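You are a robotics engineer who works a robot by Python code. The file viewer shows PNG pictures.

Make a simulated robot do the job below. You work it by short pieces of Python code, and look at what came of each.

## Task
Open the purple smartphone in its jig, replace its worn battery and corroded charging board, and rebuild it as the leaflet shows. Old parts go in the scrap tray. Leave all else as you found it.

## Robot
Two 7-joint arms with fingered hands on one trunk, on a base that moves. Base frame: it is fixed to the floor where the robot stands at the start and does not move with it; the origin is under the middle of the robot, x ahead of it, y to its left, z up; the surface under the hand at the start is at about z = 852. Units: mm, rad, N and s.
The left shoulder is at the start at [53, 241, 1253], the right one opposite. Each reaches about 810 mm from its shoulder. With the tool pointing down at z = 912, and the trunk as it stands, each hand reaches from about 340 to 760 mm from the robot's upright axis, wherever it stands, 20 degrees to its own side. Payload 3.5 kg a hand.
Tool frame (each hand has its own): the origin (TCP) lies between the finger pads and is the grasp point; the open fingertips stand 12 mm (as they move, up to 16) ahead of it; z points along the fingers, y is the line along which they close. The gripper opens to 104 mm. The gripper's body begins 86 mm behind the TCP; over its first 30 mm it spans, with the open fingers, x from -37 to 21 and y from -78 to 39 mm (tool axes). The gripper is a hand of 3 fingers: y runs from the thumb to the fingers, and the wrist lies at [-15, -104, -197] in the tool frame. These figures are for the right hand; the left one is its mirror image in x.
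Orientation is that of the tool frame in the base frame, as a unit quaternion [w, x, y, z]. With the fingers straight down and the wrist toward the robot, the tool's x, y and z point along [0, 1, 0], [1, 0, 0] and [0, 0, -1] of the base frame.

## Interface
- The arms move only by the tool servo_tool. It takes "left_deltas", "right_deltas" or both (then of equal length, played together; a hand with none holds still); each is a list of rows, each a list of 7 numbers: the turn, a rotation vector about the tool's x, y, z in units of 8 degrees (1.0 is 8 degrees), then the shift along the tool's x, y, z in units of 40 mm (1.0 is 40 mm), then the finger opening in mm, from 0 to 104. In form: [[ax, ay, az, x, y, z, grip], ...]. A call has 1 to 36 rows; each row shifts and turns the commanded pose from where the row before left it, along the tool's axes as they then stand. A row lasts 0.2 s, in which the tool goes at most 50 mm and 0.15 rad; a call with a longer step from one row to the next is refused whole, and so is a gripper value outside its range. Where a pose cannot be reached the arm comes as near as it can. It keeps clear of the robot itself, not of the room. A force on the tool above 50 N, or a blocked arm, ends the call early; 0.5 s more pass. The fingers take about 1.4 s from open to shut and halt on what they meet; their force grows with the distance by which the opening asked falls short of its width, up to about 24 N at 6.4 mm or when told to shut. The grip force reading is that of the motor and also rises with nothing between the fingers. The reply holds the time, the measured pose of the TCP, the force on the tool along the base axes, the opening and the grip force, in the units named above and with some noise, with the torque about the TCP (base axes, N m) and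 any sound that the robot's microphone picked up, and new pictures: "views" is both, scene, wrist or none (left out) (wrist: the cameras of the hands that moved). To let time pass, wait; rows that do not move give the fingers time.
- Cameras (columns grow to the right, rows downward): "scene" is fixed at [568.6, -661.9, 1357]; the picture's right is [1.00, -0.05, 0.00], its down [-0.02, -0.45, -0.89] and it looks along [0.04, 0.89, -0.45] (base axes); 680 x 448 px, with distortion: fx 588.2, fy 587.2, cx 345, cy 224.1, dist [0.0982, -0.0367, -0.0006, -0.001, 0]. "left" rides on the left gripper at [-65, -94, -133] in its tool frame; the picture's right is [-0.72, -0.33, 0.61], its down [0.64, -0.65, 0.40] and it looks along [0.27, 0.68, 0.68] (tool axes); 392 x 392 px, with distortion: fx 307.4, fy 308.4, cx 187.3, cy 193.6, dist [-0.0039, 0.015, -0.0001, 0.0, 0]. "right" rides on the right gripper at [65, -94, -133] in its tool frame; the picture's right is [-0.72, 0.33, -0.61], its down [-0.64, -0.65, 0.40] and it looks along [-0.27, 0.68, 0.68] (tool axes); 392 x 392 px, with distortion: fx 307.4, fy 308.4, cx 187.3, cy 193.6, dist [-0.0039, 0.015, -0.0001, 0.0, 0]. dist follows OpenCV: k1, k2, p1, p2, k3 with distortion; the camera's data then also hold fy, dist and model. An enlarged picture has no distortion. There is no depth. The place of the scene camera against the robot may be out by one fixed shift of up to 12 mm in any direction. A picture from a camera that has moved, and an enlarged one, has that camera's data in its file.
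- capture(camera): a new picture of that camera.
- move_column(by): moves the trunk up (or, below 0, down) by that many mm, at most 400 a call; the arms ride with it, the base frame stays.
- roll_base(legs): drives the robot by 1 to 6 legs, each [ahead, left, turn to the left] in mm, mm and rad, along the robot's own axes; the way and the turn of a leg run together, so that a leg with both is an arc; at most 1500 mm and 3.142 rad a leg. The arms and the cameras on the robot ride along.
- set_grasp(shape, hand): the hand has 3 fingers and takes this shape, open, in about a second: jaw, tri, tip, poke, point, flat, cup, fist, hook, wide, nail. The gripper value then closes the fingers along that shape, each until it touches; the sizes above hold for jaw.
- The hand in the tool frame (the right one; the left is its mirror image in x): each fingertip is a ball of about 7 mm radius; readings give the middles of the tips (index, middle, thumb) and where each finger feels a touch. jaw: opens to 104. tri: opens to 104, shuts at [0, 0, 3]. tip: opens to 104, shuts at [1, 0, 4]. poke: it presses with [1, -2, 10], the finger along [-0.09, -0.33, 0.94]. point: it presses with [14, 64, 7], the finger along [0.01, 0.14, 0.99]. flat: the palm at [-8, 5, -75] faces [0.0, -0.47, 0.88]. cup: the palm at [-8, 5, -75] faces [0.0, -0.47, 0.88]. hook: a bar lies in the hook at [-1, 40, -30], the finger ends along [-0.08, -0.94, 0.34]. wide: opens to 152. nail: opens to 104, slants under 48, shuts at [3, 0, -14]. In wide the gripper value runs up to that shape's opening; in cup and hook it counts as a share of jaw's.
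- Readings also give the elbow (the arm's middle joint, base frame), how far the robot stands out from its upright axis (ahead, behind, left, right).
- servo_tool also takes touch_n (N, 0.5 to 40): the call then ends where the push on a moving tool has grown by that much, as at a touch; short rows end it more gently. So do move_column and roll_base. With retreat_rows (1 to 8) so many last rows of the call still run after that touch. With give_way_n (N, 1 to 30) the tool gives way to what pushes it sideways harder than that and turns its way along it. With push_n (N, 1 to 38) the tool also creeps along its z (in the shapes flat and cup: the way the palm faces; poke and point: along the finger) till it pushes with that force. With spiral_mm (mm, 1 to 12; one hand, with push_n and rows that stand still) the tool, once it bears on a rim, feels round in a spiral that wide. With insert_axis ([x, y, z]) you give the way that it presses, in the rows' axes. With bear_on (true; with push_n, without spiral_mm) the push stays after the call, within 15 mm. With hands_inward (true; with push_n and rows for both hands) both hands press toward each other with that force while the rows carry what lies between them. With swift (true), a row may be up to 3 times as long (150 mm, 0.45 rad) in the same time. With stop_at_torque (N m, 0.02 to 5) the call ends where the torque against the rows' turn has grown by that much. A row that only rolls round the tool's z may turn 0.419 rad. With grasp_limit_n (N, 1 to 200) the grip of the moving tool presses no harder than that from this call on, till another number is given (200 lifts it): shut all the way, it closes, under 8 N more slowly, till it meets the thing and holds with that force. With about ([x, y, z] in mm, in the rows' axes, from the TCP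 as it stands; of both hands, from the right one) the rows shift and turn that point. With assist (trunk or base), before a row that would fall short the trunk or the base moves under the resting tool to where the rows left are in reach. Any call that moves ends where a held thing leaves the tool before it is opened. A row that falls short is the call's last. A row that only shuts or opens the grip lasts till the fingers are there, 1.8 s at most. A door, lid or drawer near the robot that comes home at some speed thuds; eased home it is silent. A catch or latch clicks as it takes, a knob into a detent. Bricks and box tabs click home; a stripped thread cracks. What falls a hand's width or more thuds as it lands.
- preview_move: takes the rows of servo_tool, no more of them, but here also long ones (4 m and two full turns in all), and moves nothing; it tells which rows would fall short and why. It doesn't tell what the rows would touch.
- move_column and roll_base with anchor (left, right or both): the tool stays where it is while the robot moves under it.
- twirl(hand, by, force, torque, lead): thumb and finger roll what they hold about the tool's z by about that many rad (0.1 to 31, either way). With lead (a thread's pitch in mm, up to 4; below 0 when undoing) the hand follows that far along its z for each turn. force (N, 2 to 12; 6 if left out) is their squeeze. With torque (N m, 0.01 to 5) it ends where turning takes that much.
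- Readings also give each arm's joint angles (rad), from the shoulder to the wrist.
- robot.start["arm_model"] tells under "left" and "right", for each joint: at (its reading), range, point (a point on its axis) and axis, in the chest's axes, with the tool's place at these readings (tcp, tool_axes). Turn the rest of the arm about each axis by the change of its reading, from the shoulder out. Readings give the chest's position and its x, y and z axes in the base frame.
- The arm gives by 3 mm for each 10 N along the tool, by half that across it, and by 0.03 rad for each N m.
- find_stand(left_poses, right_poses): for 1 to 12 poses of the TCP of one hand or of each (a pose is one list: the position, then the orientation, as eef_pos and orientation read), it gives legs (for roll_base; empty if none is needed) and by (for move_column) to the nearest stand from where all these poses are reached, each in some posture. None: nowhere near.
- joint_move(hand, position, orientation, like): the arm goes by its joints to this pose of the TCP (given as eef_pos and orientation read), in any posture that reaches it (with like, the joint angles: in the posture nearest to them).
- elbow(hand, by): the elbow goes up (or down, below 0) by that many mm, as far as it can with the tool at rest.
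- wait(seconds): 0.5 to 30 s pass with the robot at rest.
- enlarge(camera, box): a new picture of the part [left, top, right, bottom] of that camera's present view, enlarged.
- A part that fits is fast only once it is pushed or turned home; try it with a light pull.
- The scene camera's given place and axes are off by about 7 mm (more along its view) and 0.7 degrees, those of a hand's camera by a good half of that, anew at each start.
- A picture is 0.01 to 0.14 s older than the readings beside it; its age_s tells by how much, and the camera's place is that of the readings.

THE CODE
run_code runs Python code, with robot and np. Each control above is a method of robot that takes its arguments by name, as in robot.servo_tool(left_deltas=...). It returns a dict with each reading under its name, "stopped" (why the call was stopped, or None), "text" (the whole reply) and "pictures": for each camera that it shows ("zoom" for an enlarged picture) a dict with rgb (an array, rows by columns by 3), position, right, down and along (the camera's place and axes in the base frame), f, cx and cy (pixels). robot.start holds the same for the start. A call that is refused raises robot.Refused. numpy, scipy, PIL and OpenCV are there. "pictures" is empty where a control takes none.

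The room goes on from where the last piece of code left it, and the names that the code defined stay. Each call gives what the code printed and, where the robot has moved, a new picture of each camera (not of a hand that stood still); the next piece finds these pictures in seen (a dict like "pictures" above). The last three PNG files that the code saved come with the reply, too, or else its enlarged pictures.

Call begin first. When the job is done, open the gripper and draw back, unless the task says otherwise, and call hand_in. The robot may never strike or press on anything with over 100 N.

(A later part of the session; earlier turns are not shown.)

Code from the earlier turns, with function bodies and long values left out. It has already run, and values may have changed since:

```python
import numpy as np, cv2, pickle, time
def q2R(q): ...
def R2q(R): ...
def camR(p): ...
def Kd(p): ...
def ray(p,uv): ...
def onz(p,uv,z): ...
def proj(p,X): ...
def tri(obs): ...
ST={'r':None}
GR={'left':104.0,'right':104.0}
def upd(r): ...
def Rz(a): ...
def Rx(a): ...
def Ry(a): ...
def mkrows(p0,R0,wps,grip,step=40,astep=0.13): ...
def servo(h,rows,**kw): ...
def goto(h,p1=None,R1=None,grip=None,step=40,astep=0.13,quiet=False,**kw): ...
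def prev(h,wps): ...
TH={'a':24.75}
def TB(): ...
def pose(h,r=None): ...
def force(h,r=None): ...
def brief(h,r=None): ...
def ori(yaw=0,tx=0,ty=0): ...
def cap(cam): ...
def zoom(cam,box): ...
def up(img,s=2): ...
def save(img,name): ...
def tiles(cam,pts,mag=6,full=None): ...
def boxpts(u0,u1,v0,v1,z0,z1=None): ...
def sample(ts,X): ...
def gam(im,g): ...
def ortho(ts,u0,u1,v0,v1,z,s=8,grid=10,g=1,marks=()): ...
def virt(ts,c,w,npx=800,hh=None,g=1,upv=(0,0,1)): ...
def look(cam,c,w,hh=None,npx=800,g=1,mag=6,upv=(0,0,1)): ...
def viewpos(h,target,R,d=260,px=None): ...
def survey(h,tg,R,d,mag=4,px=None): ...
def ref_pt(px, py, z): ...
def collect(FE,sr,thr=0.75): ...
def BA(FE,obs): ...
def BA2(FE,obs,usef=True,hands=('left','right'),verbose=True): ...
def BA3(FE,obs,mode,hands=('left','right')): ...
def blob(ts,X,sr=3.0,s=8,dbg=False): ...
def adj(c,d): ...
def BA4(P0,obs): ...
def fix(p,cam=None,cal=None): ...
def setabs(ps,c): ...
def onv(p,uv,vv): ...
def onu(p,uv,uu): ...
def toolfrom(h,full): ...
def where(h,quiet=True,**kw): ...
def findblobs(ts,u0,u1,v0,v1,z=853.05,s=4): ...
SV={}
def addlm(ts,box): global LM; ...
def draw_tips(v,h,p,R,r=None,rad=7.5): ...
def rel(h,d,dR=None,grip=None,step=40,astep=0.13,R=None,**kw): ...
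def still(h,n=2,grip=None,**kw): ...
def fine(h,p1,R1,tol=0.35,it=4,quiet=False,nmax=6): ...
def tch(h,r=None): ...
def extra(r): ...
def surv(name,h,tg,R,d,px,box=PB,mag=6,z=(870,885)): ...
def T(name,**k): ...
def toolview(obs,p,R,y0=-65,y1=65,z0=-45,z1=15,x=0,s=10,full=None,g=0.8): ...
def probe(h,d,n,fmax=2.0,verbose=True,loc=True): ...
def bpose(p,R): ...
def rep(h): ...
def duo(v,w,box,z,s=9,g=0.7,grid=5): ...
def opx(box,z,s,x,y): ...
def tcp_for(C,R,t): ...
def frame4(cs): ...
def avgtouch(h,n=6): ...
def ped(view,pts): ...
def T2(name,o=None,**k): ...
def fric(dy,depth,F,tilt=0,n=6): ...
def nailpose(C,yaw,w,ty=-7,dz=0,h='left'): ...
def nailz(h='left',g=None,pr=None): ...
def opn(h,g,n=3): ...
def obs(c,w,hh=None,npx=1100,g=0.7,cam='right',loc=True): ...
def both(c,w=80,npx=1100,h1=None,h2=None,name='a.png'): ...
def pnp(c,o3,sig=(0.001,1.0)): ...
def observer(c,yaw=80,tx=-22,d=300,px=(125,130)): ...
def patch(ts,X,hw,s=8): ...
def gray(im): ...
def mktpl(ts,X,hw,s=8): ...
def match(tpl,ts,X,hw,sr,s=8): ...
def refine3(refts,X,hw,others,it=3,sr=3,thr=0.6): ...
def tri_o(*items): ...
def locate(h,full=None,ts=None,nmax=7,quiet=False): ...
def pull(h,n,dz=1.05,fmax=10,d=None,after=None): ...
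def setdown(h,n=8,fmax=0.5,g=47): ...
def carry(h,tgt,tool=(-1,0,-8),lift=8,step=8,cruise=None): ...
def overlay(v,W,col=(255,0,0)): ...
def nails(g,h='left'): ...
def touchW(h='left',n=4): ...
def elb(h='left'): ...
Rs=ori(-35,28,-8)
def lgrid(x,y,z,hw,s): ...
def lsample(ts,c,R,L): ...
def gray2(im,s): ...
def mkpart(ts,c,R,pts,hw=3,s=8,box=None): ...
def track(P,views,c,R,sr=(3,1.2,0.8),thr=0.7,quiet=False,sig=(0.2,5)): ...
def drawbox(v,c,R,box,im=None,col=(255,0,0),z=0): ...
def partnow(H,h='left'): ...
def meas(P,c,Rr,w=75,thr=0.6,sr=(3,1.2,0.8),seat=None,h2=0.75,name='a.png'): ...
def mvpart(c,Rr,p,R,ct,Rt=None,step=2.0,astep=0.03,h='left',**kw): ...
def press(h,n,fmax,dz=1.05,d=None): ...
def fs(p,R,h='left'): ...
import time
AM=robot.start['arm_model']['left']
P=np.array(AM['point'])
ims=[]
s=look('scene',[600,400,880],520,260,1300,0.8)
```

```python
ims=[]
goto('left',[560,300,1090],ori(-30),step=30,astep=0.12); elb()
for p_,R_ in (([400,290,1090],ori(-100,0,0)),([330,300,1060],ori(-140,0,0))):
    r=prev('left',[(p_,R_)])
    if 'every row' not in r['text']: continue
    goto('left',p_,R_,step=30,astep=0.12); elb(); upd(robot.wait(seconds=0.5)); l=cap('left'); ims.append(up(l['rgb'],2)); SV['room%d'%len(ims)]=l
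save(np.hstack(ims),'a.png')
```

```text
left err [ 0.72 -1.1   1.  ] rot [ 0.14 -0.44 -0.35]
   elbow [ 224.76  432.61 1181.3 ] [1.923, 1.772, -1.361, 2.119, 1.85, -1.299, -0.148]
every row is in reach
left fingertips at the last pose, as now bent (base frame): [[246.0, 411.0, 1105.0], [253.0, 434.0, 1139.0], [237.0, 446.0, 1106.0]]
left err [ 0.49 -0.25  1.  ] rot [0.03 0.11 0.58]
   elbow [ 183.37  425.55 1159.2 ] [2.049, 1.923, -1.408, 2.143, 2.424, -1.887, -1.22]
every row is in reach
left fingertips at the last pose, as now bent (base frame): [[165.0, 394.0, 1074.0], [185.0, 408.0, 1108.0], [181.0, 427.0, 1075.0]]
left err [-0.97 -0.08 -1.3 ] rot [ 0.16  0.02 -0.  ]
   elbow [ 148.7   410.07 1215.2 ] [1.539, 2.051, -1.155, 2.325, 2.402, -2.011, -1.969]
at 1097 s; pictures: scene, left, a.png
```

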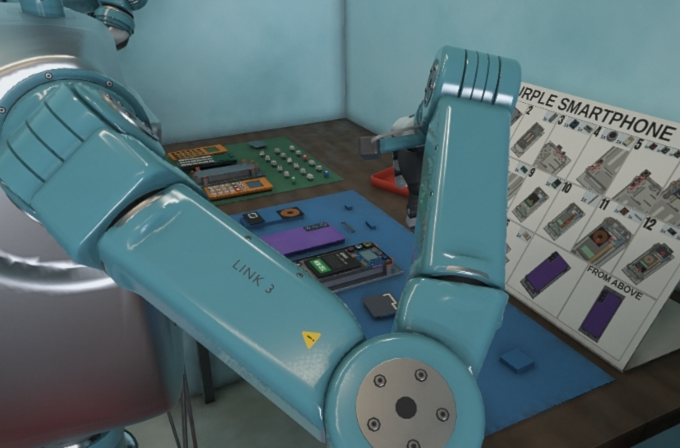

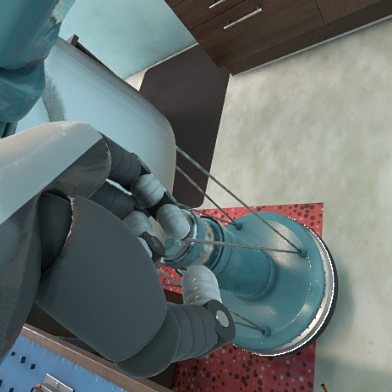

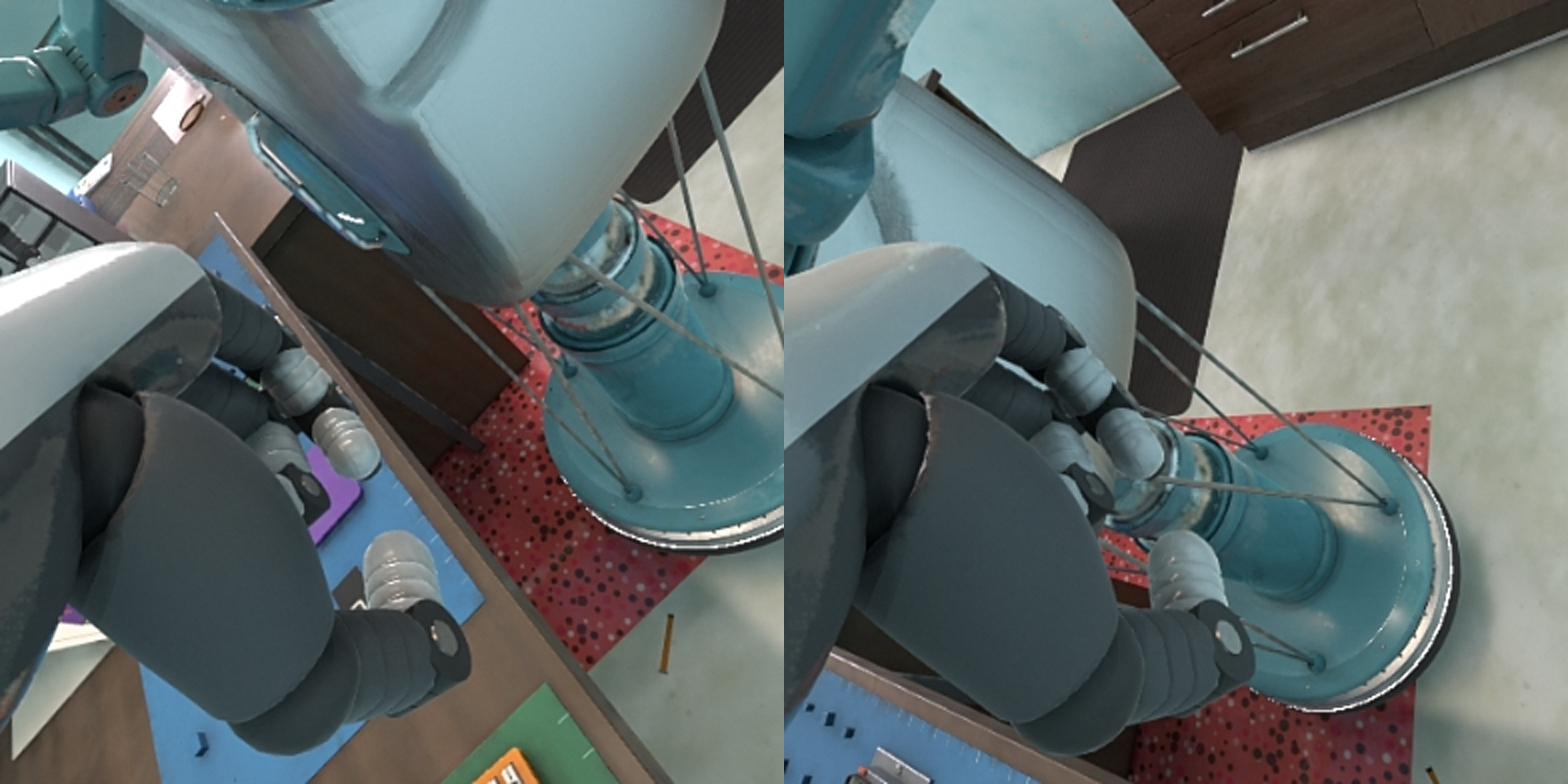

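```python
l=SV['room1']; print('flex ends',onz(l,[(335,307.5),(332,336.5)],0.3))
l2=SV['room2']; print('cabinet',onz(l2,[((1248-784)/2,152/2),(391,20)],0),'rug',onz(l2,[((1431-784)/2,405/2)],0))
print('leg',onz(l,[(240,224),(265,183),(217,233)],0))
goto('left',[430,290,1090],ori(-90),step=30,astep=0.12,quiet=True); elb()
r=upd(robot.roll_base(legs=[[-450,0,0]])); extra(r); print(r['stopped'],r['robot x, y, heading'] if 'robot x, y, heading' in r else r.keys())
p,R=pose('left'); print(p,pose('right')[0])
p_=p+[170,-110,30]; R_=ori(-70,-25,0)
r=prev('left',[(p_,R_)]); goto('left',p_,R_,step=30,astep=0.12); upd(robot.wait(seconds=0.5)); l=cap('left'); SV['room3']=l
save(up(l['rgb'],3),'a.png')
```

```text
flex ends [[468.45  47.43   0.3 ]
 [545.7  105.34   0.3 ]]
cabinet [[-1073.52  -584.42     0.  ]
 [-1044.54   260.25     0.  ]] rug [-167.69   17.88    0.  ]
leg [[ 514.19 -494.51    0.  ]
 [ 288.02 -551.92    0.  ]
 [ 630.9  -559.55    0.  ]]
   elbow [ 172.12  415.49 1244.1 ] [1.3, 1.998, -0.92, 2.098, 2.494, -1.585, -1.346]
None [-192.8, -206.1, 0.429]
[ -22.45  287.76 1091.9 ] [ 149.91 -284.08 1056.  ]
every row is in reach
left fingertips at the last pose, as now bent (base frame): [[67.0, 214.0, 1142.0], [52.0, 247.0, 1164.0], [44.0, 238.0, 1127.0]]
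left err [2.56 0.4  0.7 ] rot [ 0.3   0.25 -0.23]
at 1104 s; pictures: scene, right, left, a.png
```

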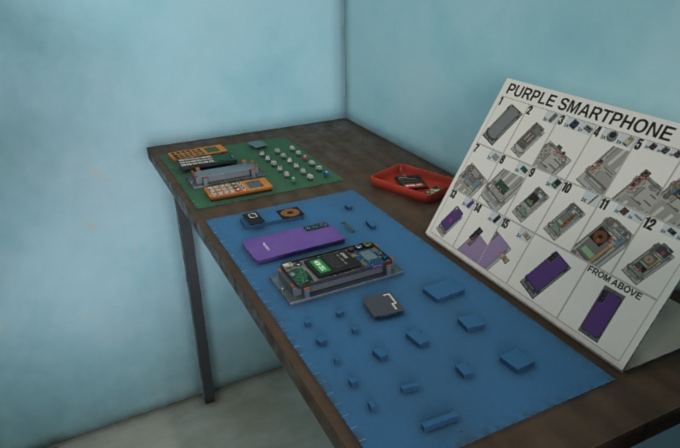

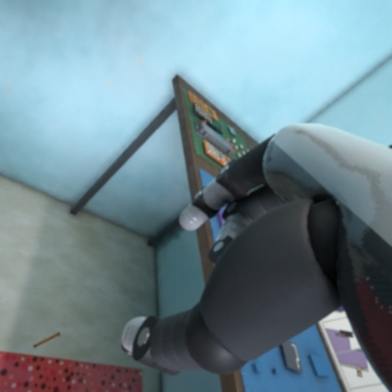

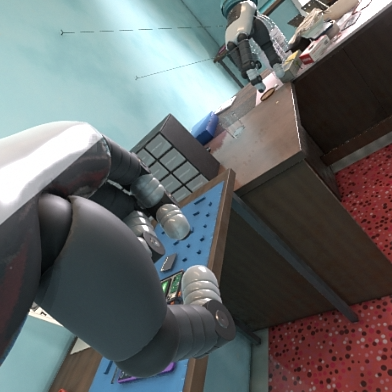

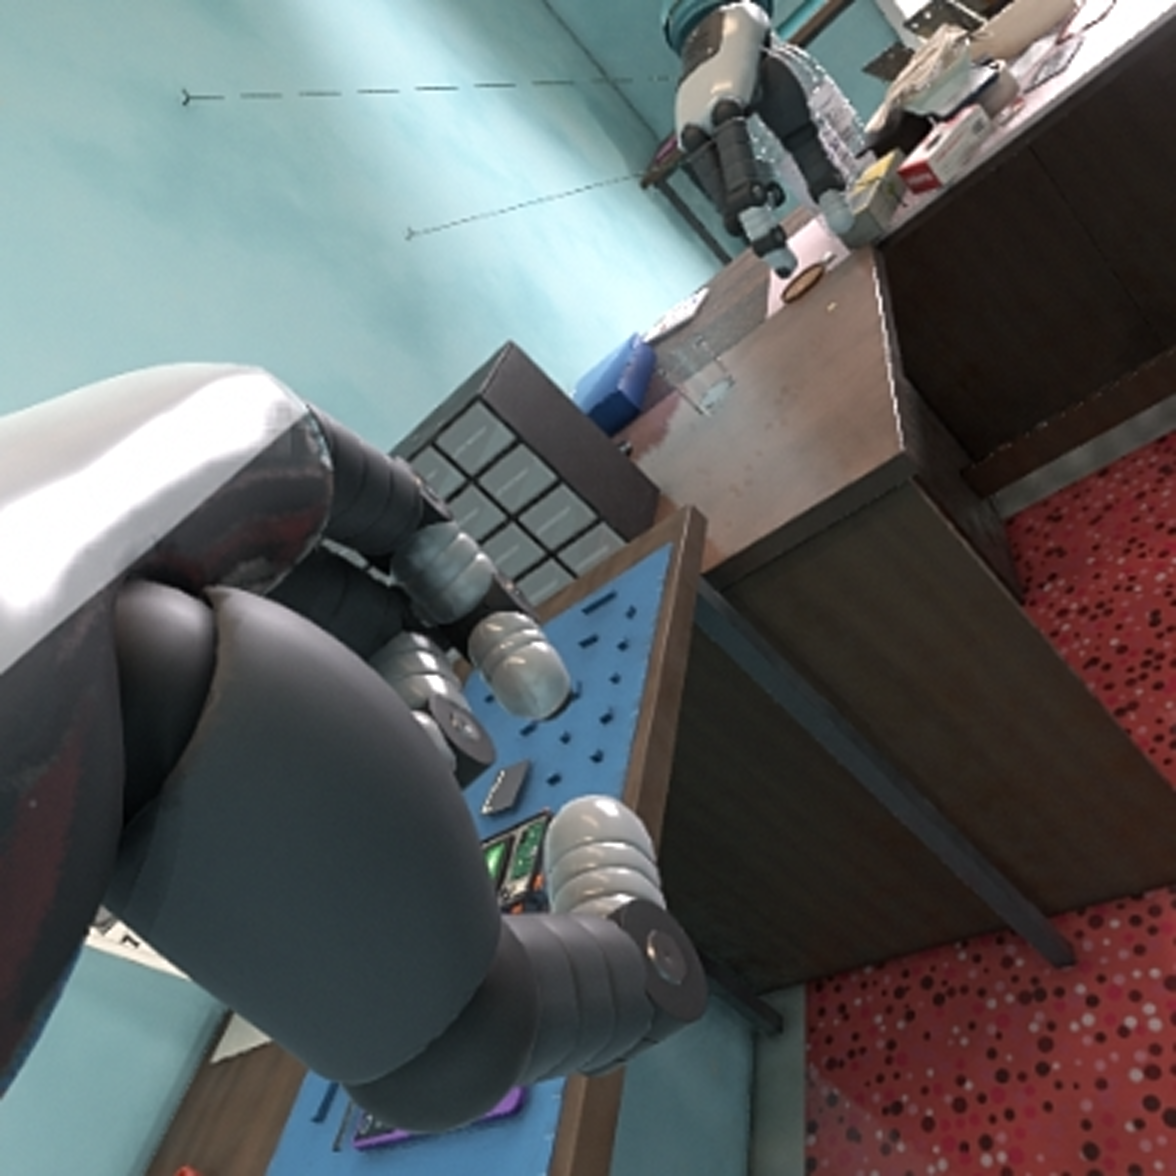

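```python
def base():
    x,y,h=ST['r']['robot x, y, heading']; return TB().T@np.array([x,y,0.]),np.degrees(h)-TH['a']
def chest():
    r=ST['r']; return TB().T@np.array(r['chest position']),TB().T@np.array(r['chest axes']).T
b,hd=base(); print(b,hd)
goto('left',b+[430,300,1050],ori(-20),step=30,astep=0.12,quiet=True); elb()
goto('right',b+[430,-300,1050],ori(20),step=30,astep=0.12,quiet=True); elb('right')
r=upd(robot.move_column(by=-300)); print(r['text']); print(chest())
```

```text
[-260.49 -108.22    0.  ] 0.22988941111231398
   elbow [-117.78  423.21 1166.5 ] [1.237, 1.407, -0.806, 2.279, 1.389, -1.272, 0.524]
   elbow [-106.72 -634.54 1122.  ] [0.84, 1.257, -0.325, 2.279, 1.333, -1.452, 0.476]
time_s: 1112.2
left_eef_pos: [96.2, 255.6, 727.6]
left_orientation: [-0.025, 0.676, 0.734, -0.064]
left_ft_force: [0.0, 0.9, 0.9]
left_moment: [0.0, 0.01, 0.01]
left_finger_gap: 21.4
left_finger_force: 0.1
left_shape: nail
left_fingertips: [[-3.0, 18.8, -13.8], [8.7, -3.6, -48.6], [-3.6, -17.9, -15.6]]
left_joint angles: [1.03, 1.78, -0.459, 2.513, 1.517, -1.007, 0.581]
left_elbow: [-251.1, 357.4, 956.4]
right_eef_pos: [344.9, -293.2, 727.9]
right_orientation: [-0.05, 0.387, 0.919, -0.052]
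right_ft_force: [-1.1, 0.1, 0.5]
right_moment: [0.0, -0.01, 0.01]
right_finger_gap: 60.3
right_finger_force: 0.0
right_shape: tip
right_fingertips: [[0.2, 36.8, 4.7], [-8.8, -4.0, -46.7], [-0.3, -37.2, 3.5]]
right_joint angles: [0.834, 1.876, -0.311, 2.508, 1.546, -0.901, 0.588]
right_elbow: [195.2, -617.2, 985.7]
right hand out of reach, approached as far as the arm can: row 1
trunk travel left (down, up): [0.0, 754.0]
robot x, y, heading: [-192.7, -206.1, 0.429]
stands out: [518.0, 240.0, 610.0, 605.0]
chest position: [-39.4, -138.9, 909.2]
chest axes: [[0.8037, 0.3653, -0.4697], [-0.4138, 0.9104, 0.0], [0.4276, 0.1944, 0.8828]]
the left hand was carried 24.0 mm aside
the right hand was carried 25.0 mm aside
(array([ -93.16, -110.3 ,  909.2 ]), array([[ 0.88, -0.  ,  0.47],
       [ 0.  ,  1.  ,  0.  ],
       [-0.47,  0.  ,  0.88]]))
at 1112 s; pictures: scene, right, left
```

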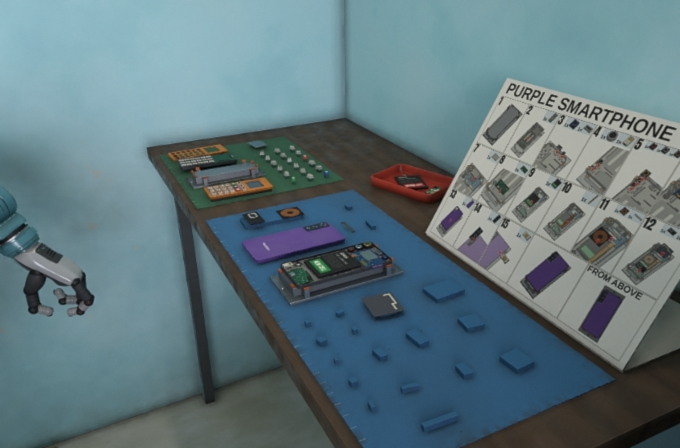

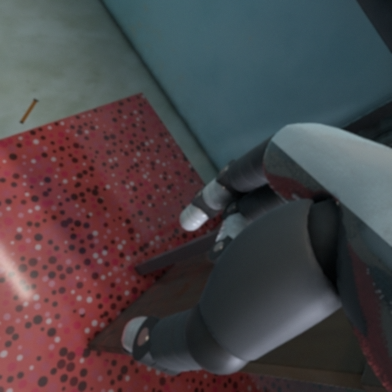

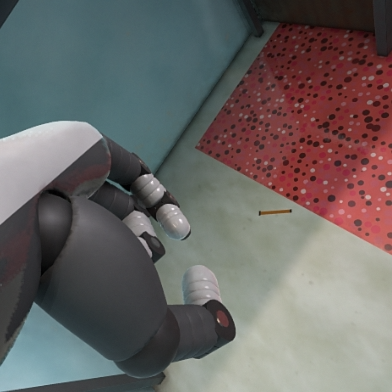

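```python
v=look('left',[507,76,0],160,110,900,0.8); v2=look('right',[507,76,0],160,110,900,0.8); save(np.vstack([v['rgb'],v2['rgb']]),'a.png')
b,hd=base()
def pv(h,wps):
    p0,R0=pose(h); return robot.preview_move(**{h+'_deltas':mkrows(p0,R0,wps,GR[h],step=150,astep=0.4)[:36]})['text'].split('\n')[0]
for (x,y,yaw,tx) in [(200,260,-90,28),(200,260,0,28),(200,260,0,0),(280,200,-20,10),(290,100,-70,0),(290,55,-90,0),(290,55,-60,0),(400,240,0,0)]:
    t=pv('left',[(b+[max(x,330),y,400],ori(yaw,tx)),(b+[x,y,200],ori(yaw,tx)),(b+[x,y,50],ori(yaw,tx))]); print((x,y,yaw,tx),t[:330])
```

```text
(200, 260, -90, 28) left hand would fall short: row 1, 2, 7 (row 1: joint 4 at its end (1 is at the shoulder); short by 79.0 mm and 0.279 rad; no clear posture reaches the last pose from here; with assist the robot looks for a place from which the rows are in reach)
(200, 260, 0, 28) left hand would fall short: row 1, 2, 3, 4, 5, 6 (row 1: joint 4 at its end (1 is at the shoulder); short by 113.0 mm and 0.157 rad; no clear posture reaches the last pose from here; with assist the robot looks for a place from which the rows are in reach)
(200, 260, 0, 0) left hand would fall short: row 1, 2, 3, 4, 5, 6 (row 1: joint 4 at its end (1 is at the shoulder); short by 115.0 mm and 0.122 rad; no clear posture reaches the last pose from here; with assist the robot looks for a place from which the rows are in reach)
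(280, 200, -20, 10) left hand would fall short: row 1, 2, 3, 4, 5, 6 (row 1: joint 4 at its end (1 is at the shoulder); short by 118.0 mm and 0.017 rad; no clear posture reaches the last pose from here; with assist the robot looks for a place from which the rows are in reach)
(290, 100, -70, 0) left hand would fall short: row 1, 2, 3, 4, 5, 6 (row 1: joint 4 at its end (1 is at the shoulder); short by 131.0 mm and 0.279 rad; no clear posture reaches the last pose from here; with assist the robot looks for a place from which the rows are in reach)
(290, 55, -90, 0) left hand would fall short: row 1, 2, 3, 4, 5, 6, 7 (row 1: joint 4 at its end (1 is at the shoulder); short by 103.0 mm and 0.297 rad; no clear posture reaches the last pose from here; with assist the robot looks for a place from which the rows are in reach)
(290, 55, -60, 0) left hand would fall short: row 1, 2, 3, 4, 5, 6 (row 1: joint 4 at its end (1 is at the shoulder); short by 140.0 mm and 0.227 rad; no clear posture reaches the last pose from here; with assist the robot looks for a place from which the rows are in reach)
(400, 240, 0, 0) left hand would fall short: row 1, 2, 3, 4, 5, 6 (row 1: joint 4 at its end (1 is at the shoulder); short by 109.0 mm and 0.122 rad; no clear posture reaches the last pose from here; with assist the robot looks for a place from which the rows are in reach)
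at 1112 s; pictures: scene, a.png
```

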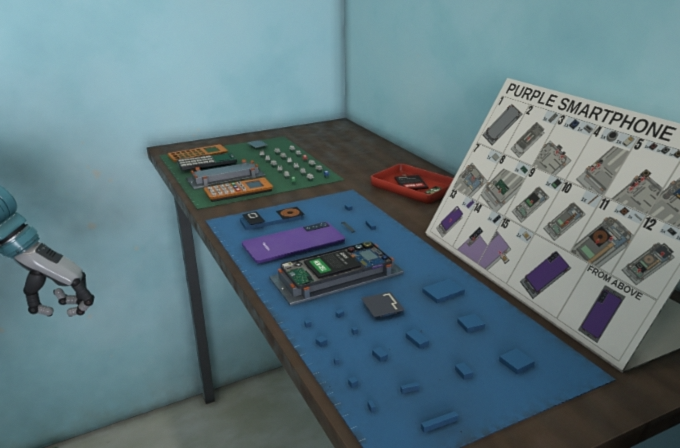

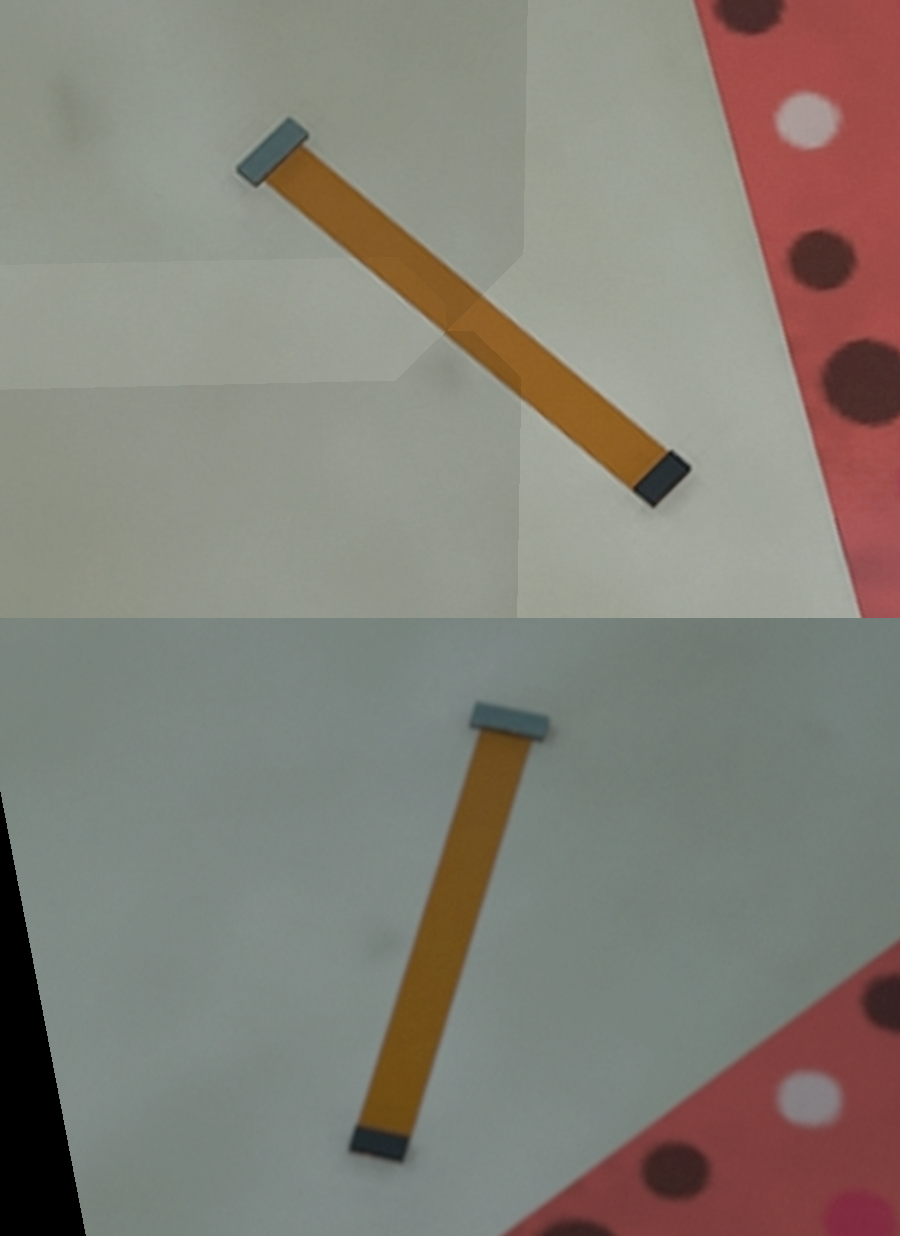

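```python
print(pv('left',[(b+[520,330,700],ori(-20)),(b+[500,330,500],ori(-20)),(b+[400,320,320],ori(-20,10))]))
for wp in [(b+[520,330,700],ori(-20)),(b+[500,330,500],ori(-20)),(b+[400,320,320],ori(-20,10))]:
    r=goto('left',*wp,step=35,quiet=True); extra(r); elb()
import re
for (x,y,yaw,tx) in [(200,280,-90,28),(200,280,0,28),(200,280,-45,28),(230,241,0,28),(280,200,-20,10),(290,100,-70,0),(290,55,-90,0),(290,55,-60,0),(400,240,0,0)]:
    lo=None
    for z in (200,160,140,125,110,100,90,80,70):
        t=pv('left',[(b+[x,y,260],ori(yaw,tx)),(b+[x,y,z],ori(yaw,tx))])
        if 'every row' in t: lo=z
        else: break
    print((x,y,yaw,tx),lo,t[:160])
```

```text
every row is in reach
   elbow [-55.21 432.21 916.1 ] [0.953, 1.646, -0.51, 2.332, 1.316, -0.906, 0.476]
   elbow [-47.18 422.54 828.3 ] [0.628, 1.395, -0.813, 2.124, 0.56, -0.571, 0.731]
   elbow [-72.67 385.12 726.9 ] [0.412, 1.058, -0.93, 1.775, 0.183, -0.499, 0.806]
(200, 280, -90, 28) 90 left hand would fall short: row 6 (row 6: the arm is stretched; short by 12.0 mm and 0.0 rad; no clear posture reaches the last pose from here; with assist the 
(200, 280, 0, 28) 100 left hand would fall short: row 4 (row 4: the arm is stretched; short by 5.0 mm and 0.0 rad; no clear posture reaches the last pose from here; with assist the r
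(200, 280, -45, 28) 100 left hand would fall short: row 4 (row 4: the arm is stretched; short by 4.0 mm and 0.0 rad; no clear posture reaches the last pose from here; with assist the r
(230, 241, 0, 28) 100 left hand would fall short: row 4 (row 4: the arm is stretched; short by 4.0 mm and 0.0 rad; no clear posture reaches the last pose from here; with assist the r
(280, 200, -20, 10) 125 left hand would fall short: row 3 (row 3: the arm would meet the robot's body; short by 12.0 mm and 0.0 rad; no clear posture reaches the last pose from here; w
(290, 100, -70, 0) 125 left hand would fall short: row 4 (row 4: the arm is stretched; short by 14.0 mm and 0.0 rad; no clear posture reaches the last pose from here; with assist the 
(290, 55, -90, 0) 140 left hand would fall short: row 5 (row 5: the arm is stretched; short by 9.0 mm and 0.0 rad; no clear posture reaches the last pose from here; with assist the r
(290, 55, -60, 0) 140 left hand would fall short: row 3 (row 3: the arm would meet the robot's body; short by 17.0 mm and 0.0 rad; no clear posture reaches the last pose from here; w
(400, 240, 0, 0) 140 left hand would fall short: row 2 (row 2: the arm is stretched; short by 4.0 mm and 0.0 rad; no clear posture reaches the last pose from here; with assist the r
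at 1117 s; pictures: scene, left
```

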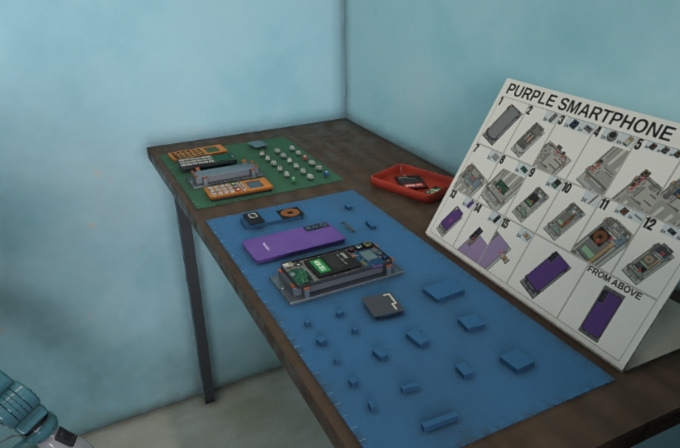

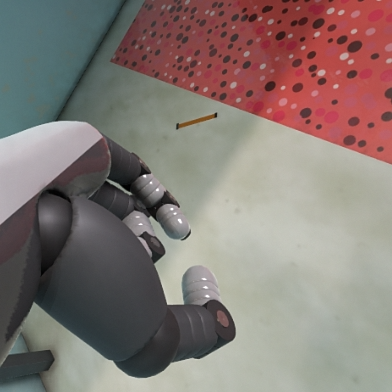

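```python
for wp in [(b+[500,330,500],ori(-20)),(b+[520,330,700],ori(-20))]:
    r=goto('left',*wp,step=35,quiet=True); extra(r)
r=upd(robot.move_column(by=330)); extra(r); print(chest()[0]); rep('left'); rep('right')
s=cap('scene'); print('table corners',onz(s,[(147,148),(346,119),(362,447)],852),'wall/floor',onz(s,[(60,440),(280,367)],0))
v=look('scene',[560,520,865],300,130,1300,0.8); save(v['rgb'],'a.png')
SCV0=v
```

```text
>> the right hand was carried 65.0 mm aside
[-226.24 -109.9  1243.5 ]
   left p [ 260.16  224.39 1031.7 ] F [ 0.54 -0.02 -0.9 ] gap 21.4 gf 0.1 None
  >> the right hand was carried 65.0 mm aside
   right p [ 128.67 -409.59 1161.2 ] F [-0.33  0.48 -0.1 ] gap 60.3 gf 0.1 None
  >> the right hand was carried 65.0 mm aside
table corners [[ 449.74  701.69  852.  ]
 [1019.8   694.91  852.  ]
 [ 464.56 -423.53  852.  ]] wall/floor [[ 84.41 731.38   0.  ]
 [766.54 722.7    0.  ]]
at 1125 s; pictures: scene, right, left, a.png
```

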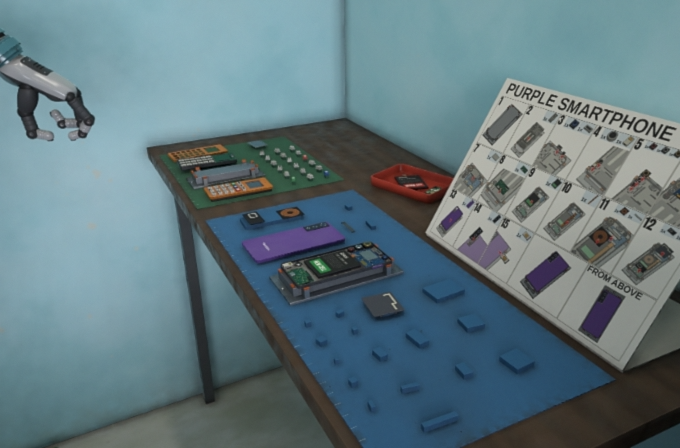

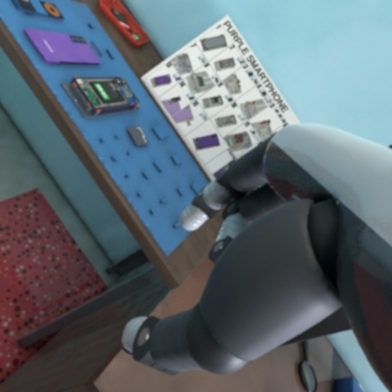

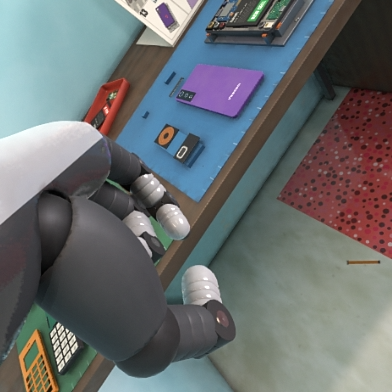

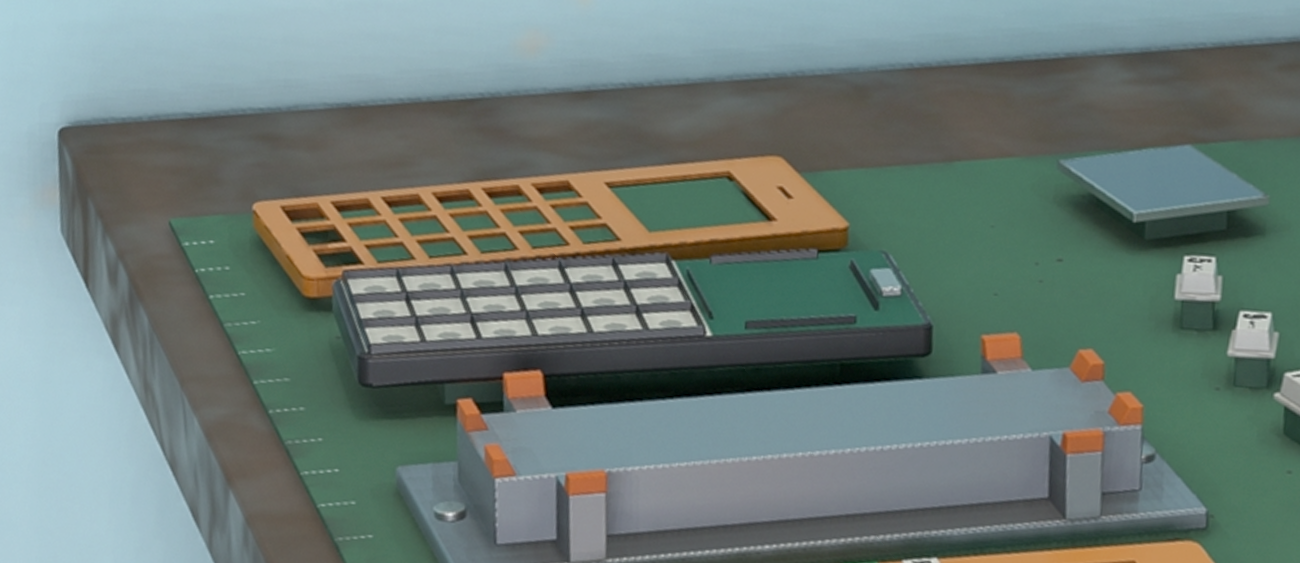

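```python
for nm,pts,z in (('front',[(250,203),(780,156),(850,226),(303,281)],866),('lower',[(332,272),(890,251),(934,324),(360,363)],871)):
    X=onz(SCV0,pts,z); print(nm,X,np.linalg.norm(X-np.roll(X,-1,0),axis=1))
print(onz(SCV0,[(168,219)],853))
s=look('scene',[575,33,863],260,130,1300,0.8); save(s['rgb'],'a.png')
```

```text
front [[479.54 594.69 866.  ]
 [611.8  601.21 866.  ]
 [614.57 545.21 866.  ]
 [481.65 535.41 866.  ]] [132.43  56.06 133.28  59.32]
lower [[486.74 525.79 871.  ]
 [614.98 511.06 871.  ]
 [611.17 459.76 871.  ]
 [481.47 463.69 871.  ]] [129.08  51.45 129.76  62.32]
[464.43 625.88 853.  ]
at 1125 s; pictures: a.png
```

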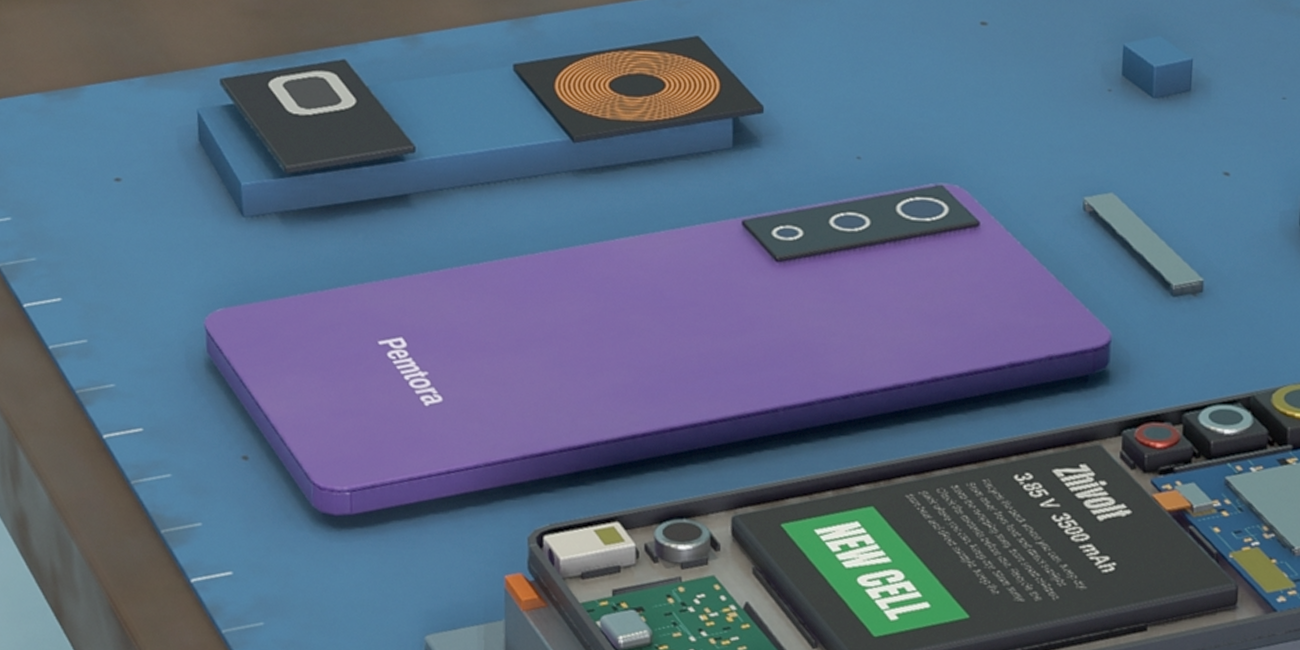

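```python
b,hd=base()
goto('right',b+[420,-200,1080],ori(70,-20),step=30,astep=0.12,quiet=True); extra(ST['r']); elb('right')
goto('left',b+[470,230,1060],ori(-60),step=30,astep=0.12,quiet=True); extra(ST['r']); elb()
r=upd(robot.roll_base(legs=[[400,0,-0.004]])); extra(r); print(r['stopped'],base())
r=upd(robot.move_column(by=-45)); print(chest()[0])
r=upd(robot.set_grasp(shape='jaw',hand='right')); GR['right']=104
r=upd(robot.set_grasp(shape='jaw',hand='left')); GR['left']=104
opn('right',2,n=2); opn('left',2,n=2)
goto('left',[600,-20,1000],ori(0),step=30,astep=0.12); elb()
p,R=pose('left'); print(ST['r']['left_fingertips'],ST['r']['right_fingertips'])
s=look('scene',p+[0,0,30],160,130,1100,0.8); save(s['rgb'],'a.png')
```

```text
elbow [ -97.95 -606.9  1125.1 ] [0.656, 1.058, -0.356, 2.065, 1.808, -1.129, -0.569]
   elbow [ -38.99  360.11 1132.4 ] [0.967, 0.906, -0.578, 1.887, 1.478, -1.44, -0.312]
None (array([ 139.38, -107.97,    0.  ]), np.float64(-0.11388526596617865))
[ 186.71 -109.86 1201.5 ]
left err [-0.74 -1.93  0.5 ] rot [-0.1  -0.06  0.15]
   elbow [ 461.01  237.44 1064.6 ] [1.161, 0.449, -0.991, 2.192, 0.609, -1.962, 1.213]
[[-6.3, 1.8, 4.4], [12.3, -0.7, 2.2], [2.2, -2.1, 0.5]] [[6.3, 2.8, 3.7], [-9.6, 1.5, 3.8], [-1.2, 0.0, 1.2]]
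at 1146 s; pictures: scene, right, left, a.png
```

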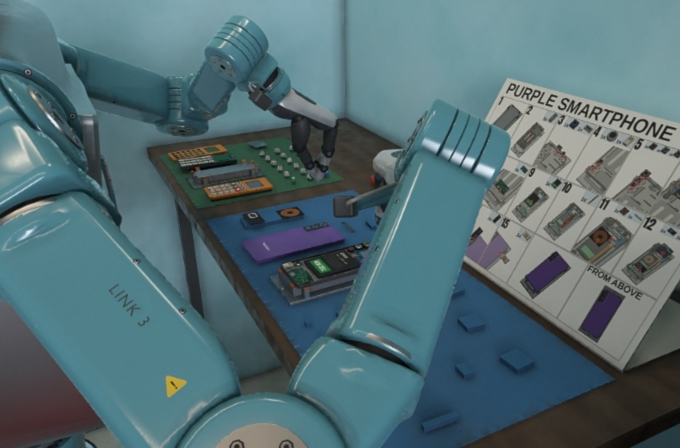

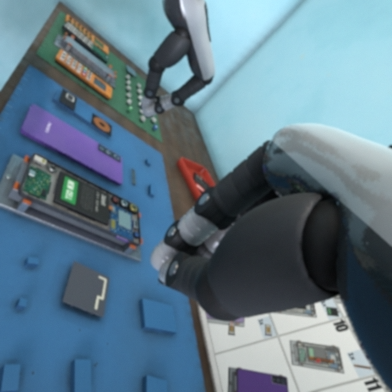

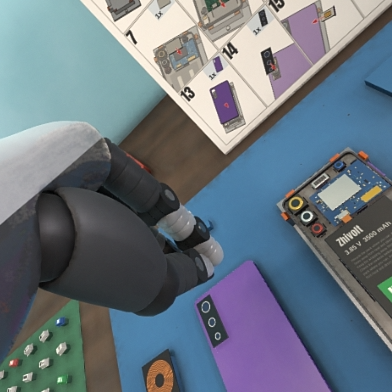

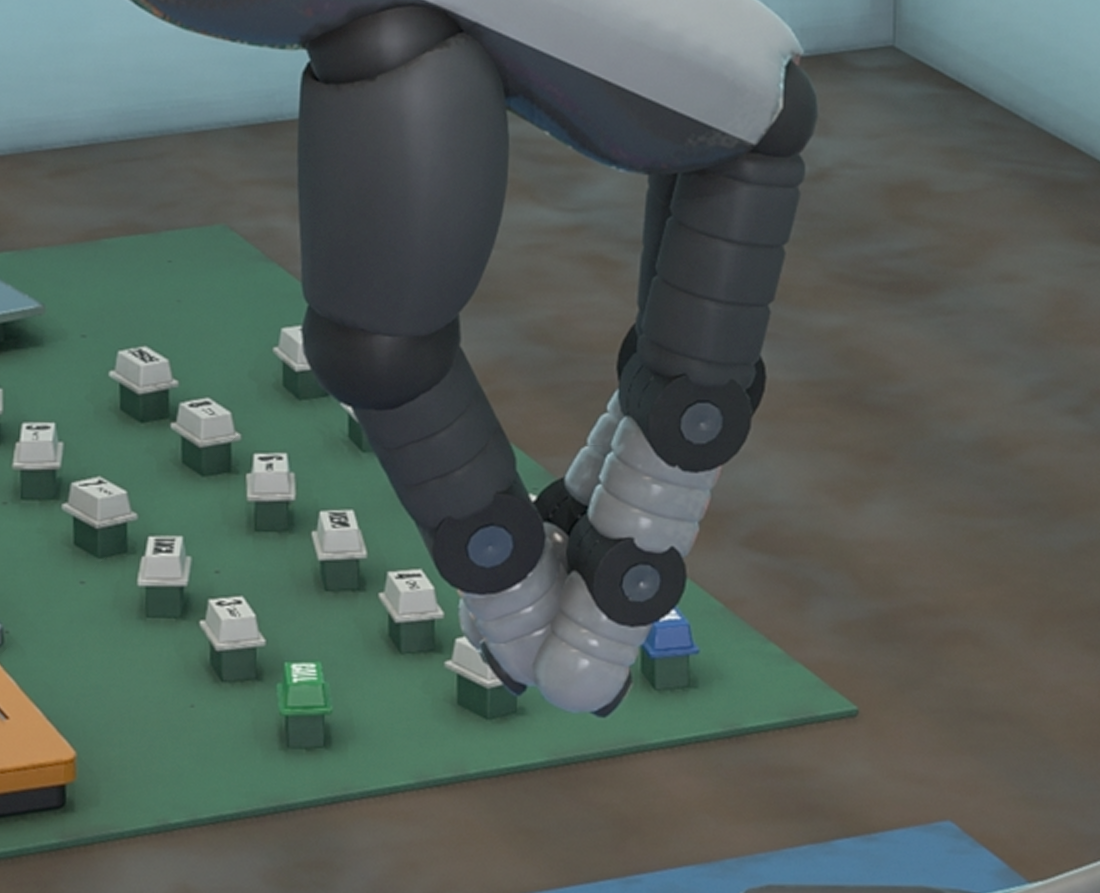

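```python
goto('right',[540,-330,1060],ori(50,-10),step=30,astep=0.12,quiet=True); elb('right')
opn('left',104,n=2)
ts=surv('C1','left',[575,33,863],Rs,300,(275,150),box=(480,670,-15,82),z=(856,866)); elb()
save(ortho(ts,480,670,-15,82,863.5,s=6,grid=10,g=0.8),'a.png')
r=upd(robot.roll_base(legs=[[0,100,0]])); extra(r); print(base())
Rs2=ori(55,28,-8); tg=[548,560,866]
print(viewpos('left',tg,Rs2,260,(275,150)))
print(pv('left',[([560,300,1000],ori(10,15,0)),(viewpos('left',tg,Rs2,260,(275,150)),Rs2)]))
```

```text
elbow [ 293.25 -629.95 1111.6 ] [0.705, 1.19, -0.265, 2.358, 1.518, -1.216, 0.066]
locate left n 7 d [-0.95  0.41  0.25] rot [-0.01 -0.01 -0.07] res 0.15 [np.int64(18), np.int64(14), np.int64(28), np.int64(30), np.int64(38), np.int64(4), np.int64(35)]
cam [ 547.78  103.9  1148.05]
   elbow [ 404.42  340.88 1110.5 ] [1.213, 0.857, -0.888, 1.824, 1.408, -1.742, 0.309]
(array([141.15, -11.41,   0.  ]), np.float64(-0.28577260450542497))
[459.67 572.96 949.  ]
every row is in reach
at 1153 s; pictures: scene, right, left, a.png
```

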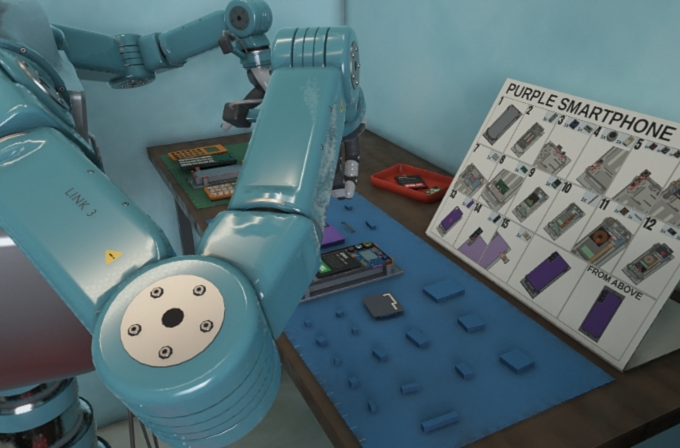

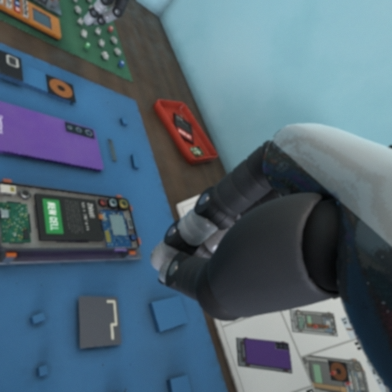

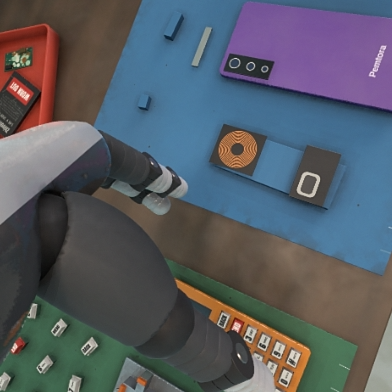

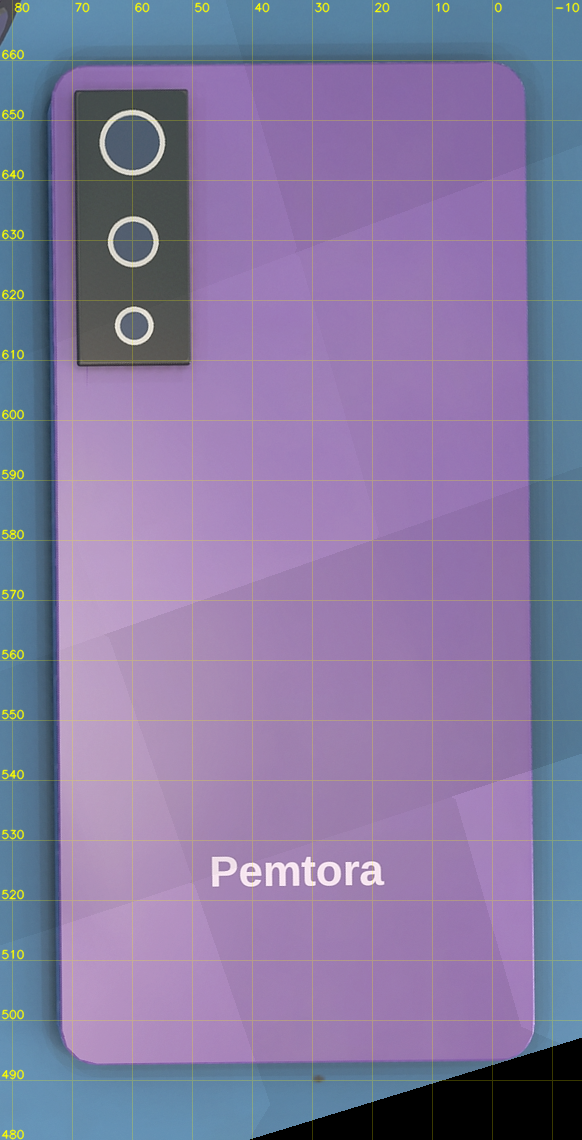

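```python
goto('left',[560,300,1010],ori(10,15,0),step=30,astep=0.12,quiet=True); elb()
goto('left',viewpos('left',tg,Rs2,280,(275,150)),Rs2,step=25,astep=0.1); elb(); upd(robot.wait(seconds=0.5))
full=cap('left'); ts=tiles('left',boxpts(462,640,440,630,860,872),4,full); SV['S1']=dict(full=full,ts=ts); print(full['position'])
save(ortho(ts,455,640,440,635,866,s=5,grid=10,g=0.8),'a.png')
```

```text
elbow [ 329.72  504.21 1141.7 ] [1.108, 1.197, -0.764, 2.215, 1.199, -1.698, 1.031]
left err [-0.74 -0.98  1.76] rot [-0.05  0.47 -0.35]
   elbow [ 160.62  520.8  1265.9 ] [0.906, 1.936, -1.082, 1.728, 1.754, -1.08, 0.876]
[ 481.68  534.05 1134.92]
at 1158 s; pictures: scene, left, a.png
```

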